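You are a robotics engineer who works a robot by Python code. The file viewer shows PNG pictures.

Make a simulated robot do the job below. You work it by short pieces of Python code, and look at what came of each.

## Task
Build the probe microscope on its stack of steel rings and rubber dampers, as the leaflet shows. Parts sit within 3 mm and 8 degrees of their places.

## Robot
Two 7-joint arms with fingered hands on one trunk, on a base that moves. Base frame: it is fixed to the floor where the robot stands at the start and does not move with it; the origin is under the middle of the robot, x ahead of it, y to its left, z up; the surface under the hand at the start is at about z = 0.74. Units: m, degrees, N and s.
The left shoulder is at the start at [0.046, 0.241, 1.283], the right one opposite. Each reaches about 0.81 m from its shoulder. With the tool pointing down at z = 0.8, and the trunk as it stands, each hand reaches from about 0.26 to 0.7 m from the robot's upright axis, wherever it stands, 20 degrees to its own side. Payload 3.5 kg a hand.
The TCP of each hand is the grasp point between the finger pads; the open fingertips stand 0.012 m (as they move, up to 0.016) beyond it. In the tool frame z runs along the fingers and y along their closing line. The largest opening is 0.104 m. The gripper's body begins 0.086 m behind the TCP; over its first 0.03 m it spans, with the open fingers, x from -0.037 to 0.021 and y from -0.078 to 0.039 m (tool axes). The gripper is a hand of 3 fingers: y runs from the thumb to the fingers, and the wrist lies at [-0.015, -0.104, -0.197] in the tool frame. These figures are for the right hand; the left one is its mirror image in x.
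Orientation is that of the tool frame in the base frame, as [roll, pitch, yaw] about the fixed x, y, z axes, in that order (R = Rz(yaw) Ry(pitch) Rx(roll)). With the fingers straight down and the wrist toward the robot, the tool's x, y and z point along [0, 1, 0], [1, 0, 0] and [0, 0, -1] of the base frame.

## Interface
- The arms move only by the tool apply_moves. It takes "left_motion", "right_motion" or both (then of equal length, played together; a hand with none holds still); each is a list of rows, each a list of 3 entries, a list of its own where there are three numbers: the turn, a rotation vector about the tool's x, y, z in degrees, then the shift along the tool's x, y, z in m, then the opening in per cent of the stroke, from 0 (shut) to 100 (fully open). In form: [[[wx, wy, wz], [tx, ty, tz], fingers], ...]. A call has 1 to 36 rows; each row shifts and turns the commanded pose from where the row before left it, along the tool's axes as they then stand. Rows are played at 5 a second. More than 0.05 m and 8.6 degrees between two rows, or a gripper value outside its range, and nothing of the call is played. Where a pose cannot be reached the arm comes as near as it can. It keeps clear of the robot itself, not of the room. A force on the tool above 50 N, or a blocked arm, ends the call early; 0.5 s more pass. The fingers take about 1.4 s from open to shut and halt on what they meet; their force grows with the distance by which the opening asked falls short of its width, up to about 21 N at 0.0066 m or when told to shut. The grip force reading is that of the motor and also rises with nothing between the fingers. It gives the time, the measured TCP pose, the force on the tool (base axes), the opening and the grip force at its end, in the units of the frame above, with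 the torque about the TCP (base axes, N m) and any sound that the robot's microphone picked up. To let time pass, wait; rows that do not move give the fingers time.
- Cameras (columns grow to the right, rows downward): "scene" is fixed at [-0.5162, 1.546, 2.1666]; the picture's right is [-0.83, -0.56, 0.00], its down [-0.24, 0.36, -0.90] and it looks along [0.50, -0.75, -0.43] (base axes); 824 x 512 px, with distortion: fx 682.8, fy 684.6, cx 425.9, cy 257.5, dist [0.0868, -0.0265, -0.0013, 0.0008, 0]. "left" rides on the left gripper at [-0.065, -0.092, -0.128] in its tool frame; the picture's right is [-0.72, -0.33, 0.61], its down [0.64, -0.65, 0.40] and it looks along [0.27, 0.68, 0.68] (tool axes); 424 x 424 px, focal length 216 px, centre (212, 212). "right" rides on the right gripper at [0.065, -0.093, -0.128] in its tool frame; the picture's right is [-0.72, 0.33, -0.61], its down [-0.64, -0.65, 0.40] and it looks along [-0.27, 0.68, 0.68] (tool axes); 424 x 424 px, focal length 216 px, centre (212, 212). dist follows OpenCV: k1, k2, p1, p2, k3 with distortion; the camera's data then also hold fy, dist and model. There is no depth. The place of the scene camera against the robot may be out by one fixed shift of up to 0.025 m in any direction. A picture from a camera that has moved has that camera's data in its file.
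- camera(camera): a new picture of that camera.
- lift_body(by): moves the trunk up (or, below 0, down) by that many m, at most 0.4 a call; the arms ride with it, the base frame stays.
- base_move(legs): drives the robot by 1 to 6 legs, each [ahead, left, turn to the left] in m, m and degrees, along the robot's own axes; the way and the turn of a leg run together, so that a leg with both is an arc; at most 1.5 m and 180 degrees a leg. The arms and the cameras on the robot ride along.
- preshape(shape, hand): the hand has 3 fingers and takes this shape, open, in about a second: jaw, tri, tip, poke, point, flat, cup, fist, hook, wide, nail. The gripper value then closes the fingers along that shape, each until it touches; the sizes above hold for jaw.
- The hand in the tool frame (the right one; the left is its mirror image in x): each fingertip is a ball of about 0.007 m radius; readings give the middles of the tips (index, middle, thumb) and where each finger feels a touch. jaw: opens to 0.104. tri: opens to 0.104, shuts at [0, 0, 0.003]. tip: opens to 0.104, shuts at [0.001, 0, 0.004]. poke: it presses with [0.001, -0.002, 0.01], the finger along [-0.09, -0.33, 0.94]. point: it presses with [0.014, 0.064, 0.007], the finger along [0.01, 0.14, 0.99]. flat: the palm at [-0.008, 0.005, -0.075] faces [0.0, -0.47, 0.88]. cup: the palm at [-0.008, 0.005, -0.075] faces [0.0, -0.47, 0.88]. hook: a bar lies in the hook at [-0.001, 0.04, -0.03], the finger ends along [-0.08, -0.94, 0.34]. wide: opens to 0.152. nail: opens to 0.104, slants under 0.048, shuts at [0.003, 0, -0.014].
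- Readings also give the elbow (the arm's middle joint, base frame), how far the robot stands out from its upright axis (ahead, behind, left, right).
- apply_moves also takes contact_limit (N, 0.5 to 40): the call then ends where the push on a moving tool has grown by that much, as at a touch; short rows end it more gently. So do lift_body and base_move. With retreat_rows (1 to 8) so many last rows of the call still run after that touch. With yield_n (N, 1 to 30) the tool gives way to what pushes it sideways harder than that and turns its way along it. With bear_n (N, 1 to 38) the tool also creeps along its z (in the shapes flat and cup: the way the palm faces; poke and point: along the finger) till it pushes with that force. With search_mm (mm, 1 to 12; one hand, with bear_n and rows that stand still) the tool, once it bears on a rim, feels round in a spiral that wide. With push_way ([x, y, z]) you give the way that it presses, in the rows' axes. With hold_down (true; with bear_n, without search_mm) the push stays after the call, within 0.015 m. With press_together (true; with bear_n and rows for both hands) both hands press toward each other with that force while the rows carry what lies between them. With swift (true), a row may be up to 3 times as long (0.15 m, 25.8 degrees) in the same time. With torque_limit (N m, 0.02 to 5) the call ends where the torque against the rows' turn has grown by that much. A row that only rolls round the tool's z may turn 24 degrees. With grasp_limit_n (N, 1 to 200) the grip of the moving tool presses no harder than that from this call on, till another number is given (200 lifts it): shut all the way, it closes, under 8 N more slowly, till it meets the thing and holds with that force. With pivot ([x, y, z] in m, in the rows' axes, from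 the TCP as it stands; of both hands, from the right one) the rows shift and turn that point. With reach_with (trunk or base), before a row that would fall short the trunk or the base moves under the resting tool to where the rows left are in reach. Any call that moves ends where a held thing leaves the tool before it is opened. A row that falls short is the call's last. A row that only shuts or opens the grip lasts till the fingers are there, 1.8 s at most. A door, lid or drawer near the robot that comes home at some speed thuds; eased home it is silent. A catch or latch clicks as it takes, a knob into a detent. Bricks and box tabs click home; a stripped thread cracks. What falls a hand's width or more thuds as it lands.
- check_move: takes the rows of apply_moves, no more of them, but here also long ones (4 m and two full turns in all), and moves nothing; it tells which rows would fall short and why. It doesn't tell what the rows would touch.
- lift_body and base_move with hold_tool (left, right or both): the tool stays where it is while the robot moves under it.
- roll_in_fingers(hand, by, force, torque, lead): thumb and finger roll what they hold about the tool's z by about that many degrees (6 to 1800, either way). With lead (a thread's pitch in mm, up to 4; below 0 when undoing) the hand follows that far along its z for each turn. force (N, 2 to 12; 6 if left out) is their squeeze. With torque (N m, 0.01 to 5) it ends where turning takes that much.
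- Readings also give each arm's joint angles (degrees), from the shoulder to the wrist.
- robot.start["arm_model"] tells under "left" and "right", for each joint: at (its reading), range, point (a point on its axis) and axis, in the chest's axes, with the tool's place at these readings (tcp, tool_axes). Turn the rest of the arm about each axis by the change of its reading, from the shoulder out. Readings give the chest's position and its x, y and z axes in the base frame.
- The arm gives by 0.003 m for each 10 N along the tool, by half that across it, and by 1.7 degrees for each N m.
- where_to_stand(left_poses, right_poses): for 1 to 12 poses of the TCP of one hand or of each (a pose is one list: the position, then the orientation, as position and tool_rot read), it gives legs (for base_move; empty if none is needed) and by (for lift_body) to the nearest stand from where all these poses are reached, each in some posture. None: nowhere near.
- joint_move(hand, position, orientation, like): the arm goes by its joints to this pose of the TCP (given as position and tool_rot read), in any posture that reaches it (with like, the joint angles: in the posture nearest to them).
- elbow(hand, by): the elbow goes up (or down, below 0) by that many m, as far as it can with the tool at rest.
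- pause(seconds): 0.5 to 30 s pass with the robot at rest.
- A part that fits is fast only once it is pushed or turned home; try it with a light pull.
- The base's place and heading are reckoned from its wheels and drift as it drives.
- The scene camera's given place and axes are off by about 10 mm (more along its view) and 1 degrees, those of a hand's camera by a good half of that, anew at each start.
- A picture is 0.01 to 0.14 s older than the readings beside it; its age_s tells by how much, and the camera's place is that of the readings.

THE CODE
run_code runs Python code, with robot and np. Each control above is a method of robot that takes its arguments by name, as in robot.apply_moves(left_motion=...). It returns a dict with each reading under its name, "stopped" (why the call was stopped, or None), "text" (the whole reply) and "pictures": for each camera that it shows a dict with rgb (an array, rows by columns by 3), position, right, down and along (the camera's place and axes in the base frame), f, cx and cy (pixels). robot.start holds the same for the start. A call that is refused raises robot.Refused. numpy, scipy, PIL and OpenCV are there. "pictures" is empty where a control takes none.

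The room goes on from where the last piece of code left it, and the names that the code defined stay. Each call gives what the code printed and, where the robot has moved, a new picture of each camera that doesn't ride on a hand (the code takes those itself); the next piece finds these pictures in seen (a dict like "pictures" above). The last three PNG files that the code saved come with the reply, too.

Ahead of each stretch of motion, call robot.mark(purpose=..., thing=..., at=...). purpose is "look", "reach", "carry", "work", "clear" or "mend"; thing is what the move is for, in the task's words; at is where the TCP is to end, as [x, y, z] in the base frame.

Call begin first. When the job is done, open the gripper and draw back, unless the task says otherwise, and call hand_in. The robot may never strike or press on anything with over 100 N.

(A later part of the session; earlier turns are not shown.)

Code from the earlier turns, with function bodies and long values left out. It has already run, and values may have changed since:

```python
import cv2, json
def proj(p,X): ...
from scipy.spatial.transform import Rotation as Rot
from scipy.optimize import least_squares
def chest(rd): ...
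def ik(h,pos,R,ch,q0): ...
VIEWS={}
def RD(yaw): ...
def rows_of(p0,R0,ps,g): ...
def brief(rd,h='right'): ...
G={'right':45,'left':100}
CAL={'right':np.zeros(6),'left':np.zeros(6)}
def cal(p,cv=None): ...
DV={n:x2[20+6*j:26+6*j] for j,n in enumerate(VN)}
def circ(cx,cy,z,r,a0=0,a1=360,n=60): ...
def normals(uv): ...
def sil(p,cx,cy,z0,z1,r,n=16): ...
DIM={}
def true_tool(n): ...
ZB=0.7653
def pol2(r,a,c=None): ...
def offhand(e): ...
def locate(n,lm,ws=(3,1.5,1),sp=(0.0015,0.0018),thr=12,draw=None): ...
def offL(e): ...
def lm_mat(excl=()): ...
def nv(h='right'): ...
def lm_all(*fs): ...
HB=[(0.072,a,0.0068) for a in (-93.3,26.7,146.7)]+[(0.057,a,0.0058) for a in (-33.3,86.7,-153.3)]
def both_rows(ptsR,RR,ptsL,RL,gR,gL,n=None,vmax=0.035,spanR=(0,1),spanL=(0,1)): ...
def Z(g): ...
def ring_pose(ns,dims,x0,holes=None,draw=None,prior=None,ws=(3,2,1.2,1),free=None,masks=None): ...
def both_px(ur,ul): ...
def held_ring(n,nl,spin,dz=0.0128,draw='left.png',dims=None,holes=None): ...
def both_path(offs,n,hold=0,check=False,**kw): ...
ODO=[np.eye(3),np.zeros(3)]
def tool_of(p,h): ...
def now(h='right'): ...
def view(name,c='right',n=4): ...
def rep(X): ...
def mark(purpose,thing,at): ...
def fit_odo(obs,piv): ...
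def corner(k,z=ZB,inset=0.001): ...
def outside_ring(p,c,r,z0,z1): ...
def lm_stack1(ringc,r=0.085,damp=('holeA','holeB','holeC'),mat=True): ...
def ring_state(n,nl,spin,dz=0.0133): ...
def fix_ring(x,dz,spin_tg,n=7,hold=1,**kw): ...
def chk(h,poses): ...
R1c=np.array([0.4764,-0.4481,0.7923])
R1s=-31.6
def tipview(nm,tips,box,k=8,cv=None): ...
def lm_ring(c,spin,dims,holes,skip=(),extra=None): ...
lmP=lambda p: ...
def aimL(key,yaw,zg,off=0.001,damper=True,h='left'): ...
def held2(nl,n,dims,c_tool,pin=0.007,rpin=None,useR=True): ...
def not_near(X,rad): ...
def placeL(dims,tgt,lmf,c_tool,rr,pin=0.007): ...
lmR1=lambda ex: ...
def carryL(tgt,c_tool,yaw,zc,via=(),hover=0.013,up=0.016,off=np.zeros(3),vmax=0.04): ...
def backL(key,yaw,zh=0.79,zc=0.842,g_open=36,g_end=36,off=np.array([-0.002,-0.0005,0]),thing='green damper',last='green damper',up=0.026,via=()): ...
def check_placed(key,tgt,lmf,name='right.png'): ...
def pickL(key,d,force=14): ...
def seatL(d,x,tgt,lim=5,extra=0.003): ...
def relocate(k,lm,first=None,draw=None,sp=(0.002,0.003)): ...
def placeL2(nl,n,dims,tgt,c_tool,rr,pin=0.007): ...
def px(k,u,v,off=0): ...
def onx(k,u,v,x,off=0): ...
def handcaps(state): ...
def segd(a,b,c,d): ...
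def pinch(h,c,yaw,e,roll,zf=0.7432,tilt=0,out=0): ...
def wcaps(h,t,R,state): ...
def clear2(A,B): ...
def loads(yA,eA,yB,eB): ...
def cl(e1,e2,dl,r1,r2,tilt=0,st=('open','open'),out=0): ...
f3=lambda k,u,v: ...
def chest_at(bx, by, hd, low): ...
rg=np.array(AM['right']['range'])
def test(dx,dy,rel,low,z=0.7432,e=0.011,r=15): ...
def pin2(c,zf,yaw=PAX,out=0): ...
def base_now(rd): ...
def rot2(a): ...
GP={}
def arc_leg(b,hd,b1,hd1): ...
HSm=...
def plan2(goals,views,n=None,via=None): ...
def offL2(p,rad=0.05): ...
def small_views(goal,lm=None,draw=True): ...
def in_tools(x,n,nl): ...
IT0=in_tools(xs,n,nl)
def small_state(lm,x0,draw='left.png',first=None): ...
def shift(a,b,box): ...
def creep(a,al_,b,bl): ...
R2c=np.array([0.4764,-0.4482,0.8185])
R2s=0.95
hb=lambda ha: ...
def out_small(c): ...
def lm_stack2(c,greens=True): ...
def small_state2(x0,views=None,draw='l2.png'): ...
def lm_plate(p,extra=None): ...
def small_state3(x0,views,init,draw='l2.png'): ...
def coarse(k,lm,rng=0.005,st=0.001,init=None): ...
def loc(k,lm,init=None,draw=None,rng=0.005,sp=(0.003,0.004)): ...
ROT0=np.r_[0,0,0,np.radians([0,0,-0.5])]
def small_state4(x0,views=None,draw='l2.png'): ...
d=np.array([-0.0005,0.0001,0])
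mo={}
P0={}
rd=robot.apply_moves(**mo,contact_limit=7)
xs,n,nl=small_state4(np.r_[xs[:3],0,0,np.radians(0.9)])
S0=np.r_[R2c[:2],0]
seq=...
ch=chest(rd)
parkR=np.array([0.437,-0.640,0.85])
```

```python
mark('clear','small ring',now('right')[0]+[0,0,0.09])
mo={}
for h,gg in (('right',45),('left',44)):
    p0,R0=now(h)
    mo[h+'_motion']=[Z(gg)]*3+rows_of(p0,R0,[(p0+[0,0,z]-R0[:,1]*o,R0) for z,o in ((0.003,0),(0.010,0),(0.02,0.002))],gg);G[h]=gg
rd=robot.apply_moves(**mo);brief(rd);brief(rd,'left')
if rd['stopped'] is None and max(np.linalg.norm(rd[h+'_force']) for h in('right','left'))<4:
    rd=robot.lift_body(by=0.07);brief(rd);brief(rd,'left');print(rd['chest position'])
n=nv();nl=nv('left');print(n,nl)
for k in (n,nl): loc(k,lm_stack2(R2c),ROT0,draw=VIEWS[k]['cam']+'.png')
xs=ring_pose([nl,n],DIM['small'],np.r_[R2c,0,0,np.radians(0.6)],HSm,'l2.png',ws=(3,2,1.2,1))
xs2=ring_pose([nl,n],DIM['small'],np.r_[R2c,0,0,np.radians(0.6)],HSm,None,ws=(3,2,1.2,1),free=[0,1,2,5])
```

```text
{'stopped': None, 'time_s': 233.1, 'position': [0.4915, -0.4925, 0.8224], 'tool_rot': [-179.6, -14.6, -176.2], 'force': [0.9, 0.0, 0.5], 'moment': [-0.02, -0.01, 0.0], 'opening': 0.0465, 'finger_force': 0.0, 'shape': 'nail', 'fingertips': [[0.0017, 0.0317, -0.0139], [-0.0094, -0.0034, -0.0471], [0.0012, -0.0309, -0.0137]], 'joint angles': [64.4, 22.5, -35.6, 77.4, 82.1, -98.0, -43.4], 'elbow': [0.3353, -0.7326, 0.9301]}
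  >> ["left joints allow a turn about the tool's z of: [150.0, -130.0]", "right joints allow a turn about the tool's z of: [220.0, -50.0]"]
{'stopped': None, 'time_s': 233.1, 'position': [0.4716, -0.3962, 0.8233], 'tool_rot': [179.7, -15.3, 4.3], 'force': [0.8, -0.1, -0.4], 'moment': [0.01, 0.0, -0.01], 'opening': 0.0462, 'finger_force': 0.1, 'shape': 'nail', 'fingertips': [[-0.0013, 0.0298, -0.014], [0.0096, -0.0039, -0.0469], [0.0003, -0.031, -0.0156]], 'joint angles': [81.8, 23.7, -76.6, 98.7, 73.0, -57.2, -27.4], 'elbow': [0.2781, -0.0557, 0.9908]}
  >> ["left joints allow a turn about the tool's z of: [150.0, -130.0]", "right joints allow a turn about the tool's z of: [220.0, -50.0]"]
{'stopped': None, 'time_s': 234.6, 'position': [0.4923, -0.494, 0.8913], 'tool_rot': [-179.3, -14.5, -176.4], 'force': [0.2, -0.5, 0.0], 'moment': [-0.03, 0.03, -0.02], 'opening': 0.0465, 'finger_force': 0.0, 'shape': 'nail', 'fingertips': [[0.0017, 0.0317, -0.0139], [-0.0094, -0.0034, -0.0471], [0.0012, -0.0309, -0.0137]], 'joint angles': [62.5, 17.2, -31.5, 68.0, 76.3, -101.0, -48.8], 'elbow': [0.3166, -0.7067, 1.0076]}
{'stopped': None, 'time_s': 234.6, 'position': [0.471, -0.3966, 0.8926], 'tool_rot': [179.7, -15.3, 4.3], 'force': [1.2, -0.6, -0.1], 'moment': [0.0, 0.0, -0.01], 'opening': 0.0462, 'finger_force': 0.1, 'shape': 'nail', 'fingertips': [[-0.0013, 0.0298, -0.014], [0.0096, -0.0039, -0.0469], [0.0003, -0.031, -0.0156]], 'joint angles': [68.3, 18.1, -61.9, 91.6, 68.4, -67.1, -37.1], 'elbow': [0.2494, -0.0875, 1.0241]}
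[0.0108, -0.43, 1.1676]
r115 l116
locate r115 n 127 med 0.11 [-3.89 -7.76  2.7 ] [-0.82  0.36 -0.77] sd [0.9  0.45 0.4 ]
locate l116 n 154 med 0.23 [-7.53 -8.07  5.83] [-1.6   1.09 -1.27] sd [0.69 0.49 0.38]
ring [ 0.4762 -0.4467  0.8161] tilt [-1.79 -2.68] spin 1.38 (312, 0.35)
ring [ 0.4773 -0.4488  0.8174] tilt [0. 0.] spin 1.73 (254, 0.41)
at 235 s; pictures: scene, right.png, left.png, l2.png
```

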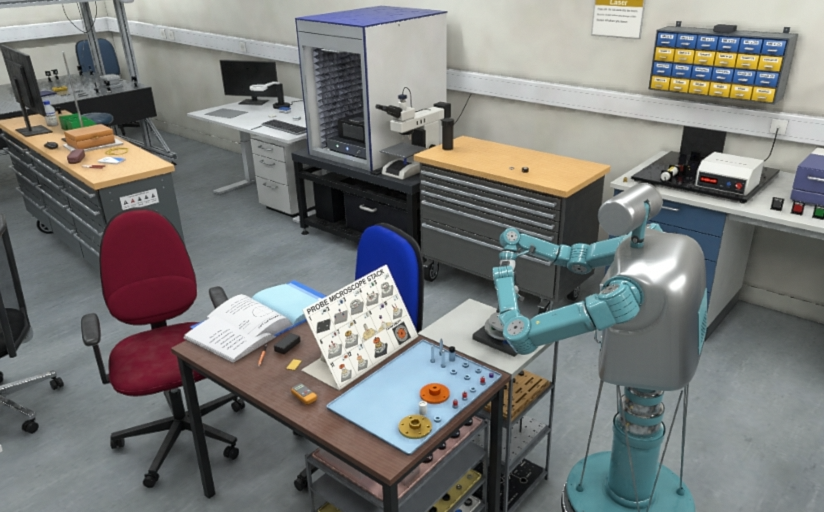

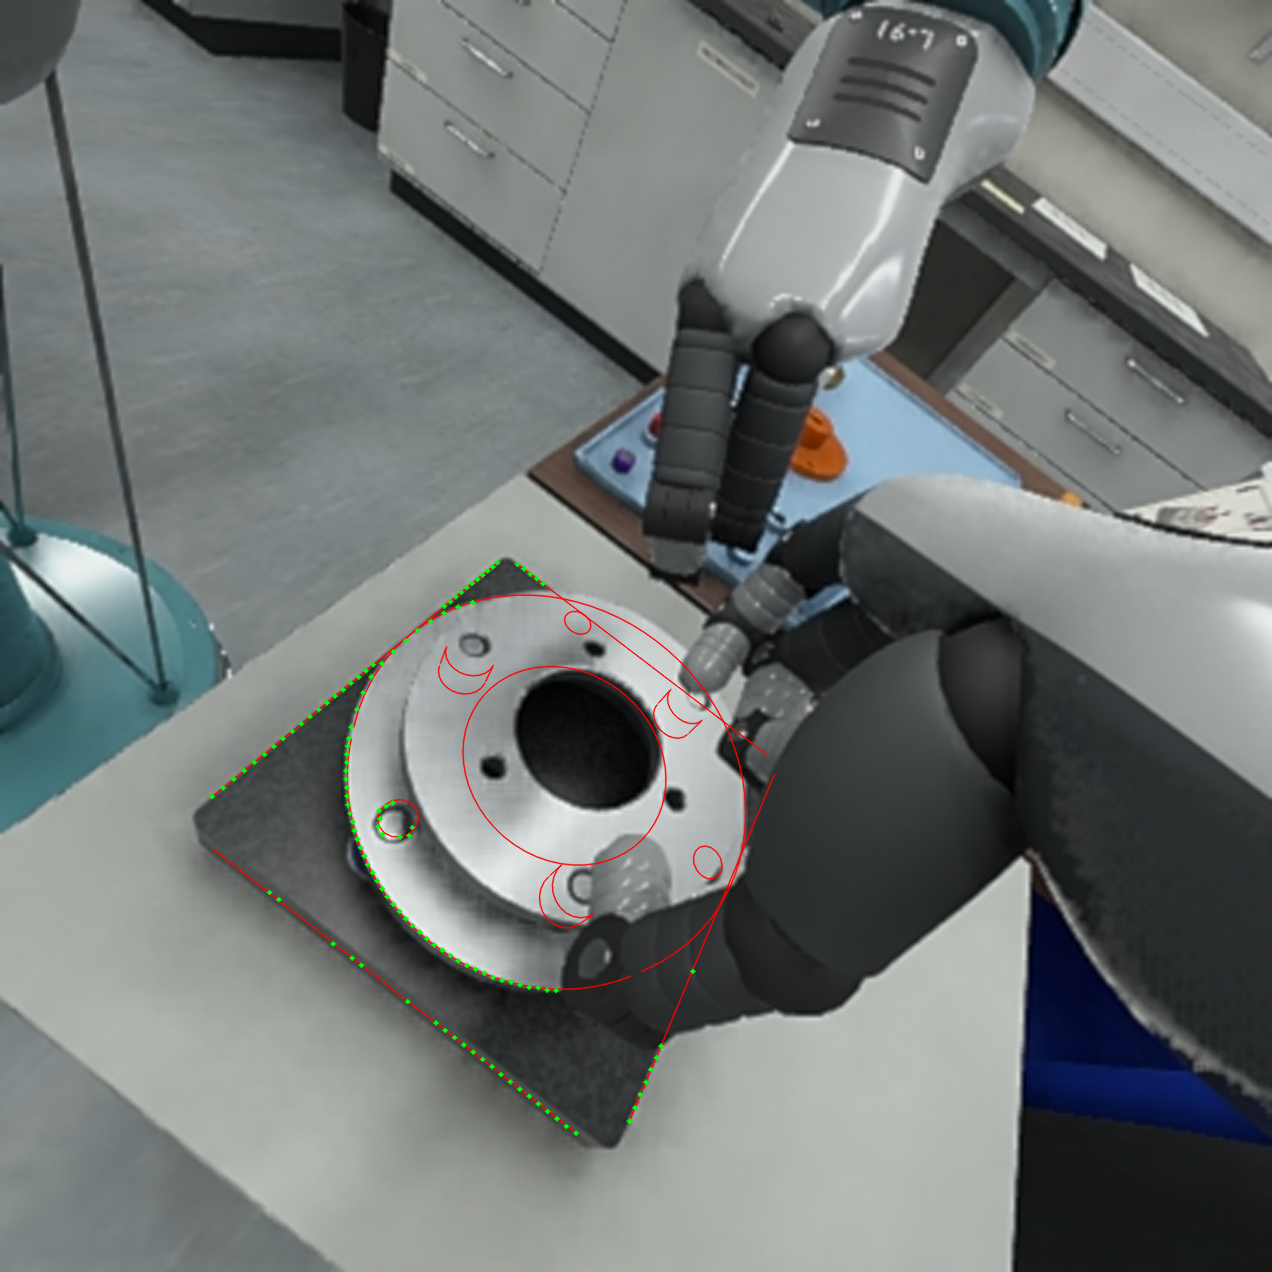

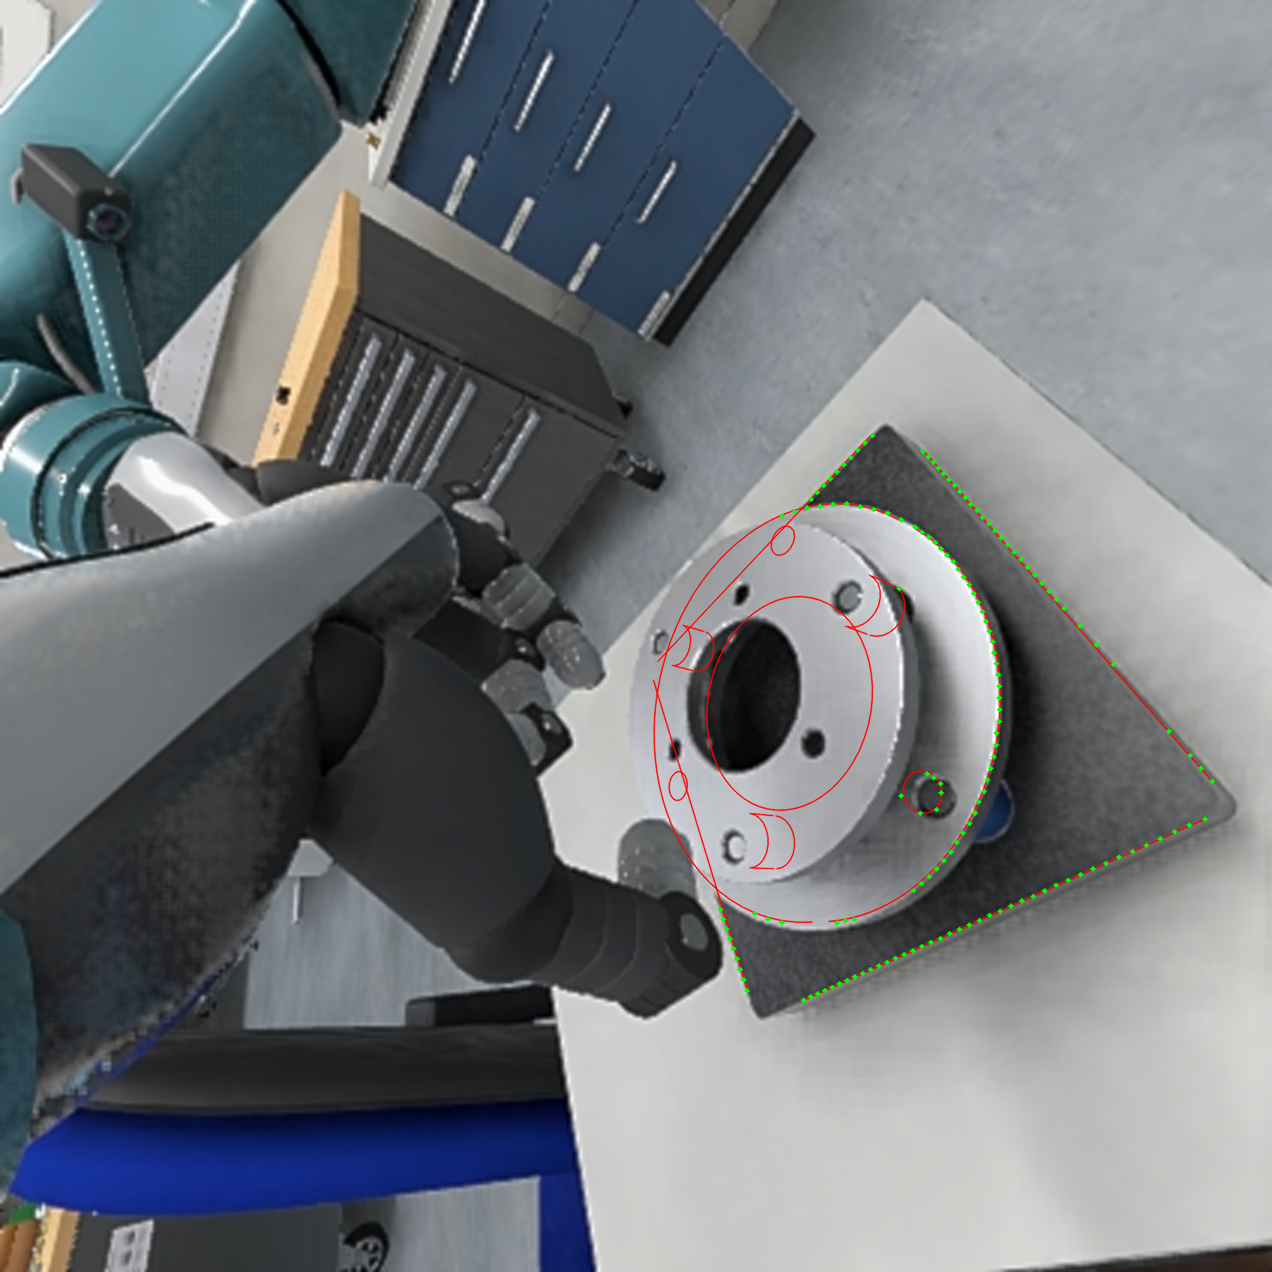

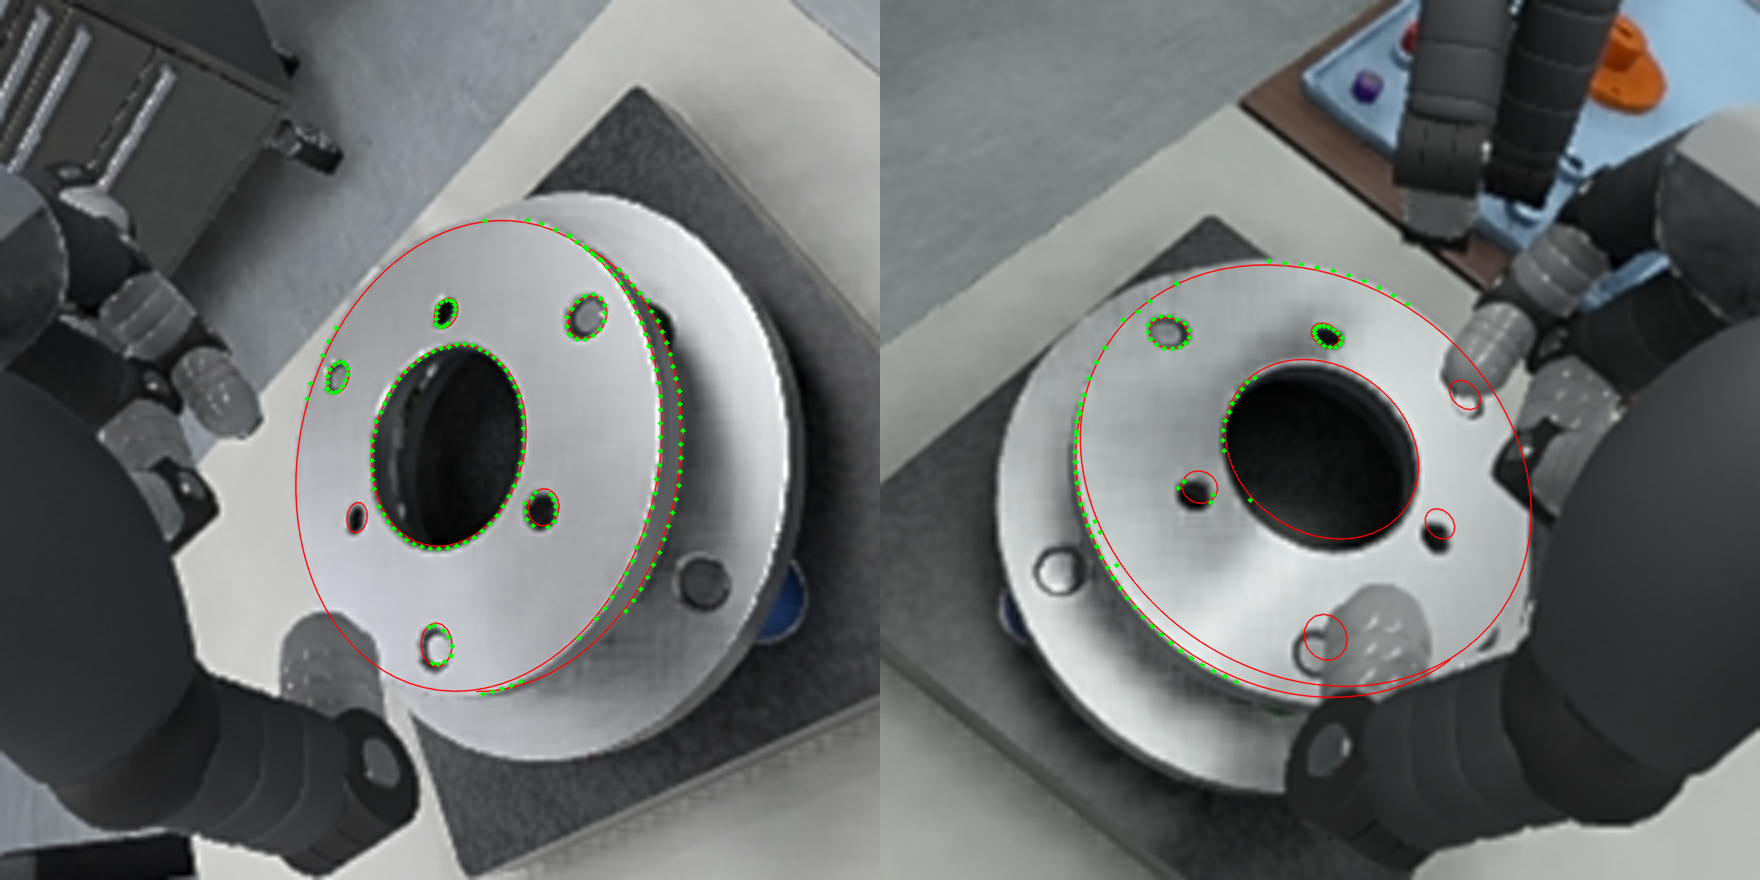

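```python
def holes_at(c,spin,H): return [np.r_[pol2(hr,ha+spin,np.array(c[:2])),r_] for hr,ha,r_ in H]
STK={}
def add_solid(name,c,z0,z1,ro,ri=0,holes=(),lm=('far','bot')): STK[name]=dict(c=np.array(c[:2],float),z0=z0,z1=z1,ro=ro,ri=ri,holes=list(holes),lm=lm)
add_solid('big',R1c,0.7923-0.0091,0.7923,0.0849,0.0445,holes_at(R1c,R1s,HB)[:3])
for a,x in GP.items(): add_solid('g%d'%a,x,x[2],x[2]+0.0145,0.0099,lm=('s1','s2','bot'))
R2c=np.array([0.4764,-0.4484,0.8182]);R2s=0.6
add_solid('small',R2c,R2c[2]-0.009,R2c[2],0.0688,0.030,holes_at(R2c,R2s,HSm))
def visible(p,X,own=None,extra=()):
    d=p['position']-X;d/=np.linalg.norm(d,axis=1)[:,None];s=np.arange(0.002,0.2,0.0015)
    P=X[:,None]+s[None,:,None]*d[:,None];ok=np.ones(len(X),bool)
    for nm,S in list(STK.items())+list(extra):
        m=-0.0008 if nm==own else 0.0015
        if nm!=own and S['z1']<=X[:,2].min()+0.0021: continue
        r=np.linalg.norm(P[...,:2]-S['c'],axis=2)
        ok&=~((r<S['ro']+m)&(r>S['ri']-m-(S['ri']==0))&(P[...,2]>S['z0']-m)&(P[...,2]<S['z1']+m)).any(1)
    return ok
def runs(X,ok,mn=3):
    out=[];i=0
    while i<len(X):
        j=i
        while j<len(X) and ok[j]: j+=1
        if j-i>=mn: out.append(X[i:j])
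        i=j+1
    return out
def lm_stk(sure=False,ex=None,extra=()):
    def lm(p):
        bm=offhand if p['cam']=='right' else offL
        mf=bm if ex is None else (lambda e,f=ex(p):bm(e)&f(e))
        out=[]
        for X,_ in lm_plate(p)[0]:
            if sure and X[0,2]<ZB-0.001: continue
            out+=[(Y,mf) for Y in runs(X,visible(p,X,None,extra))]
        for nm,S in STK.items():
            n_=50 if S['ro']>0.03 else 14;S_=sil(p,*S['c'],S['z0'],S['z1'],S['ro'],n_)
            cs=[S_[k] for k in S['lm'] if not(sure and k=='bot' and S['ro']>0.03)]
            if S['ri']>0: cs.append(circ(*S['c'],S['z1'],S['ri'],n=60 if S['ri']>0.02 else 24))
            cs+=[circ(h_[0],h_[1],S['z1'],h_[2],n=20) for h_ in S['holes']]
            for X in cs: out+=[(Y,mf) for Y in runs(X,visible(p,X,nm,extra))]
        return out
    return lm
def locS(k,ex=None,extra=(),mat=False,draw=None,rng=0.005):
    DV.pop(k,None);f=(lambda l:lm_all(l,lm_mat())) if mat else (lambda l:l)
    coarse(k,f(lm_stk(True,ex,extra)),rng=rng,init=ROT0)
    import io,contextlib
    with contextlib.redirect_stdout(io.StringIO()): locate(k,f(lm_stk(True,ex,extra)),ws=(2,1.5),sp=(0.003,0.005))
    return locate(k,f(lm_stk(False,ex,extra)),ws=(1.2,1),sp=(0.003,0.006),draw=draw)
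for k in (n,nl): locS(k,draw=VIEWS[k]['cam']+'.png')
xs2=ring_pose([nl,n],DIM['small'],np.r_[R2c,0,0,np.radians(0.6)],HSm,'l2.png',ws=(2,1.2,1),free=[0,1,2,5])
```

```text
locate r115 n 273 med 0.17 [-1.85 -2.5   1.35] [-0.05 -0.04 -0.69] sd [0.44 0.31 0.22]
locate l116 n 408 med 0.2 [-1.2   1.72  2.49] [ 0.04  0.04 -0.7 ] sd [0.29 0.28 0.22]
ring [ 0.4765 -0.4484  0.8182] tilt [0. 0.] spin 0.55 (413, 0.22)
at 235 s; pictures: right.png, left.png, l2.png
```

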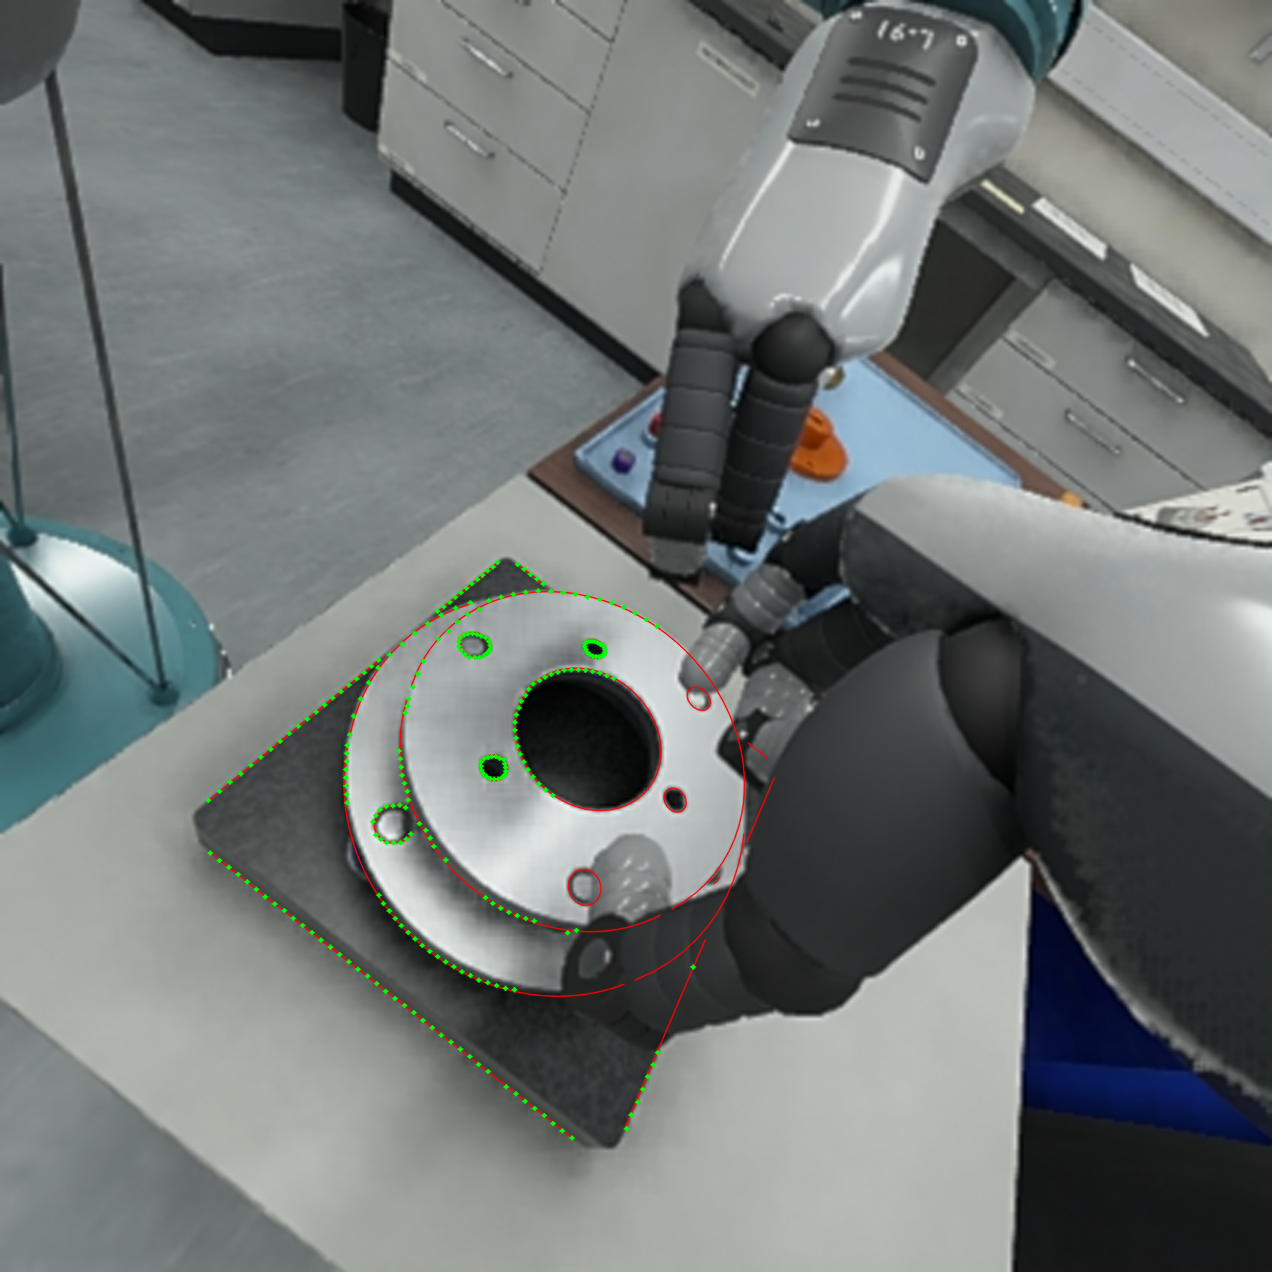

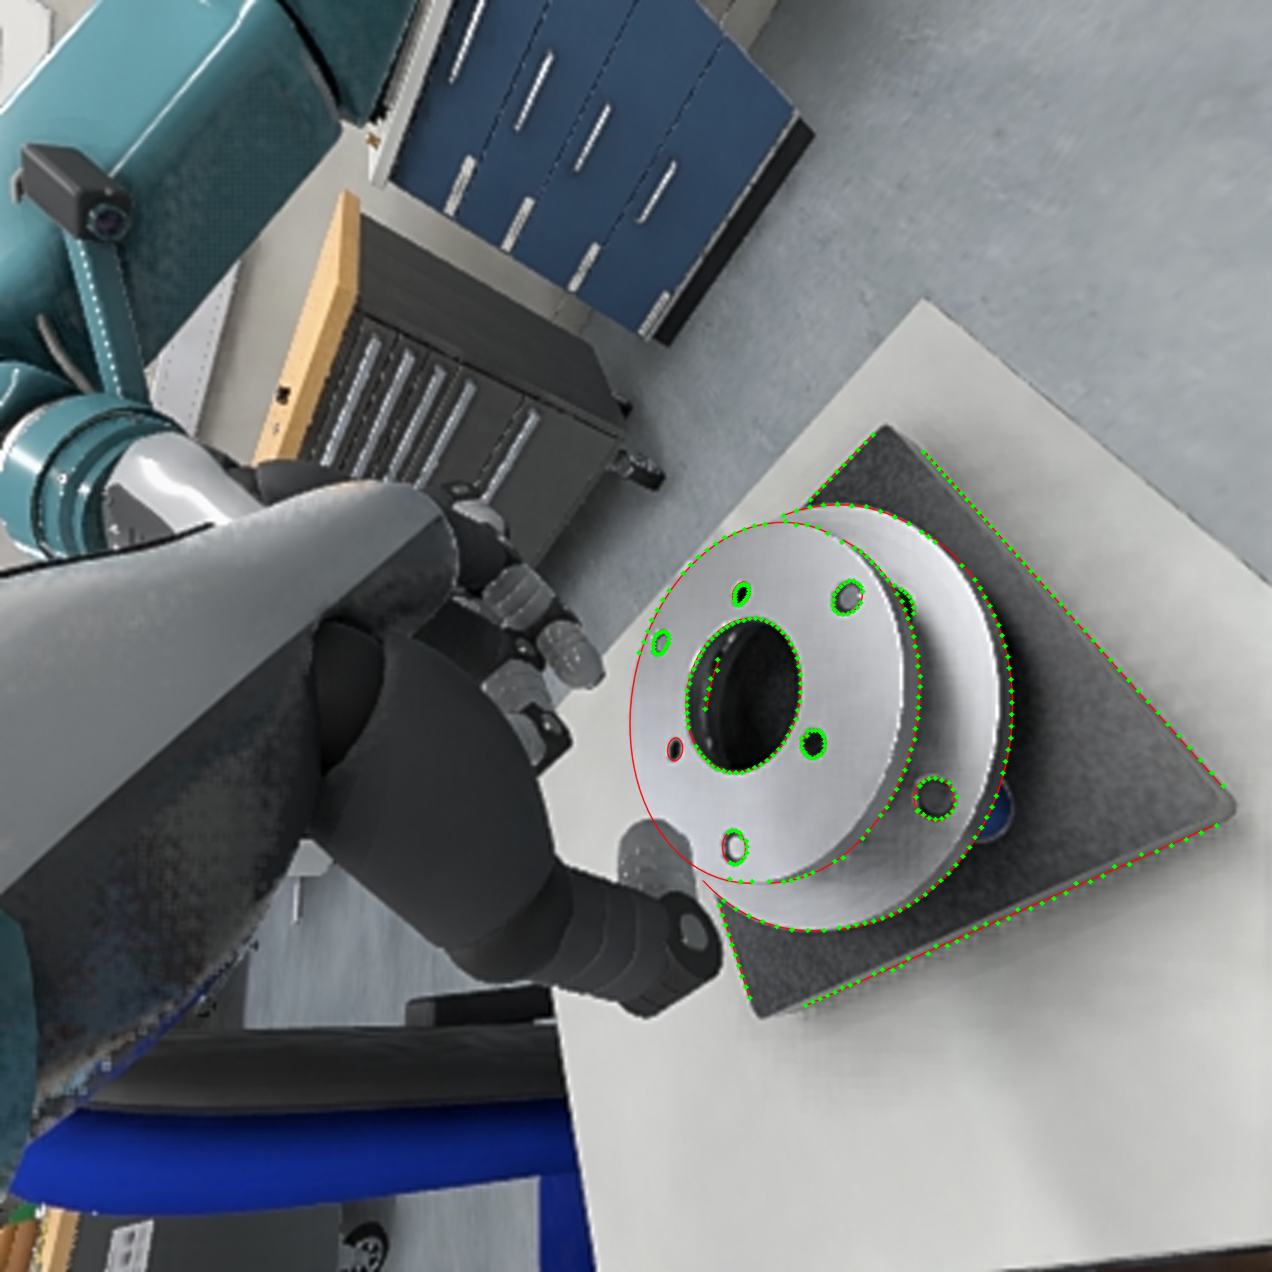

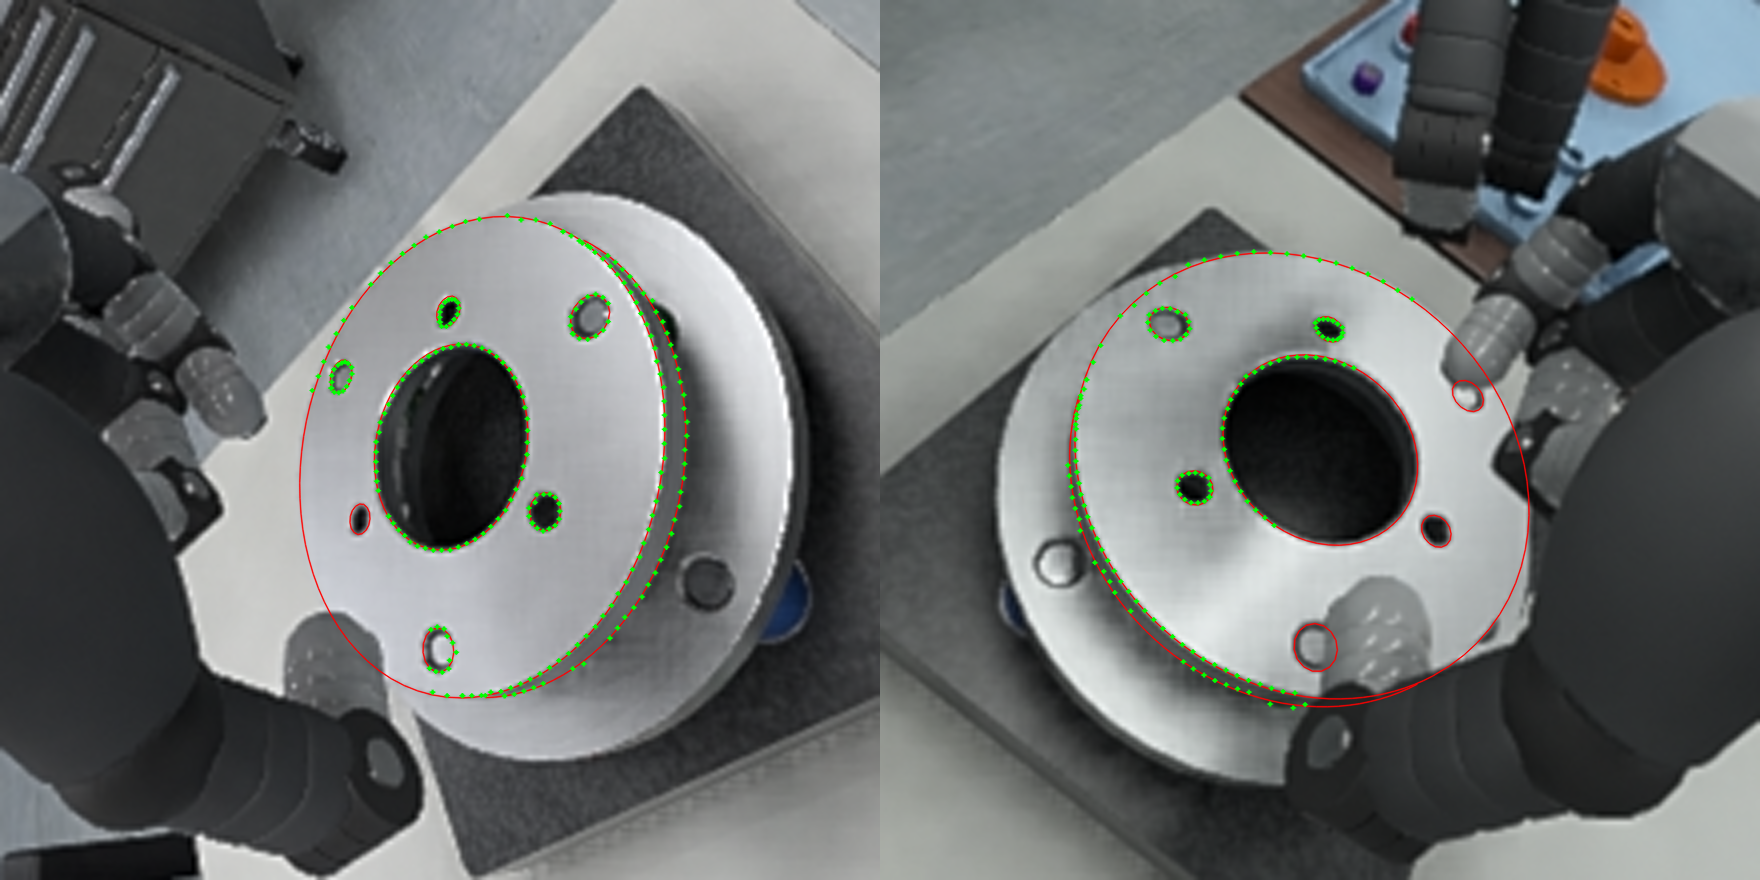

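```python
def refit_odo(ks):
    piv=np.array([0.476,-0.448,0.8]);T=[true_tool(k) for k in ks];Rp=[]
    for k in ks:
        v=dict(VIEWS[k]);v['odo']=(np.eye(3),np.zeros(3));Rp.append(tool_of(v,v['cam']))
    def mk(x): Q=Rot.from_rotvec([0,0,x[3]]).as_matrix();return Q,piv-Q@piv+x[:3]
    def f(x):
        Q,o=mk(x);return np.concatenate([np.r_[(Q@p+o-t)/0.0012,Rot.from_matrix(Q@R@Rt.T).as_rotvec()[2]/0.003] for (t,Rt),(p,R) in zip(T,Rp)])
    s_=least_squares(f,np.zeros(4),x_scale=0.001);print('odo',np.round(s_.x[:3]*1000,1),np.degrees(s_.x[3]),np.round(s_.fun,1));ODO[:]=mk(s_.x)
refit_odo(['r109','l110','r111','l112','r113','l114','r115','l116']);ROT0=np.zeros(6)
R2s=0.55;R2c=np.array([0.4765,-0.4484,0.8182]);add_solid('small',R2c,R2c[2]-0.009,R2c[2],0.0688,0.030,holes_at(R2c,R2s,HSm))
RH={a:np.r_[pol2(0.041,ha+R2s,R2c[:2]),R2c[2]] for a,ha in ((115,114.5),(-5,-5.5),(-125,-125.5))};print(RH)
YP,YS=-20,-38
r3=DIM['red3'][:2]
rr,rl=both_rows([now('right')[0]+[-0.004,-0.035,0.0],parkR],RD(65),[now('left')[0]+[-0.004,0.04,0.0],(*r3,0.835)],RD(YP),45,44,spanL=(0.12,0.95),spanR=(0.2,1))
t_=robot.check_move(right_motion=rr,left_motion=rl)['text'];print(len(rr),t_,max(np.linalg.norm(r_[0]) for r_ in rl))
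if 'every row' in t_:
    mark('reach','red damper',np.r_[r3,0.7665])
    rd=robot.apply_moves(right_motion=rr,left_motion=rl);brief(rd);brief(rd,'left')
    rd=robot.preshape(shape='tri',hand='left');G['left']=100
    n=nv();nl=nv('left');print(n,nl)
    locS(n,mat=True,draw='right.png');loc(nl,lm_all(lm_mat(),lm_stk(True)),draw='left.png')
    for k in (n,nl):
        t,R=true_tool(k);print(k,np.round(t,4),np.round(Rot.from_matrix(R).as_euler('xyz',degrees=True),2),np.round(now(VIEWS[k]['cam'])[0],4))
```

```text
odo [-3.3 -5.2 -0.5] -0.5389186952770426 [ 1.6 -1.1 -0.3 -0.2 -0.8 -1.4  0.8  0.4  0.8  0.5  0.  -0.5 -0.7  0.2
 -0.8  0.2  0.7  1.3  0.6 -0.3 -1.8  0.5 -0.3  1.5  0.5  0.4 -0.4 -0.9
 -0.4 -0.4  0.4 -1.1]
{115: array([ 0.45914023, -0.41125652,  0.8182    ]), -5: array([ 0.51734709, -0.45193774,  0.8182    ]), -125: array([ 0.45301268, -0.48200574,  0.8182    ])}
17 every row is in reach
left fingertips at the last pose, as now bent (base frame): [[0.437, -0.145, 0.85], [0.408, -0.124, 0.883], [0.38, -0.124, 0.851]]
right fingertips at the last pose, as now bent (base frame): [[0.456, -0.608, 0.865], [0.45, -0.644, 0.898], [0.43, -0.664, 0.865]] 6.0026581740469025
{'stopped': None, 'time_s': 238.4, 'position': [0.4447, -0.6368, 0.8513], 'tool_rot': [179.8, -0.1, 155.6], 'force': [-0.9, 0.1, -0.3], 'moment': [-0.04, -0.01, 0.01], 'opening': 0.0465, 'finger_force': 0.1, 'shape': 'nail', 'fingertips': [[0.0017, 0.0317, -0.0139], [-0.0094, -0.0034, -0.0471], [0.0012, -0.0309, -0.0137]], 'joint angles': [25.8, 43.0, -10.7, 110.2, 69.7, -81.7, -32.1], 'elbow': [0.1785, -0.8545, 0.9577]}
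  >> ["left joints allow a turn about the tool's z of: [190.0, -140.0]", "right joints allow a turn about the tool's z of: [130.0, -170.0]"]
{'stopped': None, 'time_s': 238.4, 'position': [0.4067, -0.1337, 0.8355], 'tool_rot': [-180.0, 0.1, 70.6], 'force': [-0.4, 0.3, 0.2], 'moment': [0.0, -0.03, -0.04], 'opening': 0.0462, 'finger_force': 0.0, 'shape': 'nail', 'fingertips': [[-0.0013, 0.0298, -0.014], [0.0096, -0.0039, -0.0469], [0.0003, -0.031, -0.0156]], 'joint angles': [40.2, 56.9, -43.4, 115.8, 49.4, -60.4, 20.7], 'elbow': [0.0753, 0.0633, 1.0184]}
  >> ["left joints allow a turn about the tool's z of: [190.0, -140.0]", "right joints allow a turn about the tool's z of: [130.0, -170.0]"]
r117 l118
locate r117 n 804 med 0.26 [ 1.53 -0.45 -0.12] [-0.03  0.08  0.23] sd [0.18 0.19 0.23]
locate l118 n 399 med 0.19 [ 5.48  1.26 -1.99] [ 0.24 -0.48  0.5 ] sd [0.15 0.21 0.2 ]
r117 [ 0.4375 -0.6403  0.8521] [179.7   -0.36 154.92] [ 0.439  -0.6403  0.852 ]
l118 [ 0.4091 -0.1352  0.8358] [-179.85    0.68   69.58] [ 0.4067 -0.1381  0.8348]
at 243 s; pictures: scene, right.png, left.png
```

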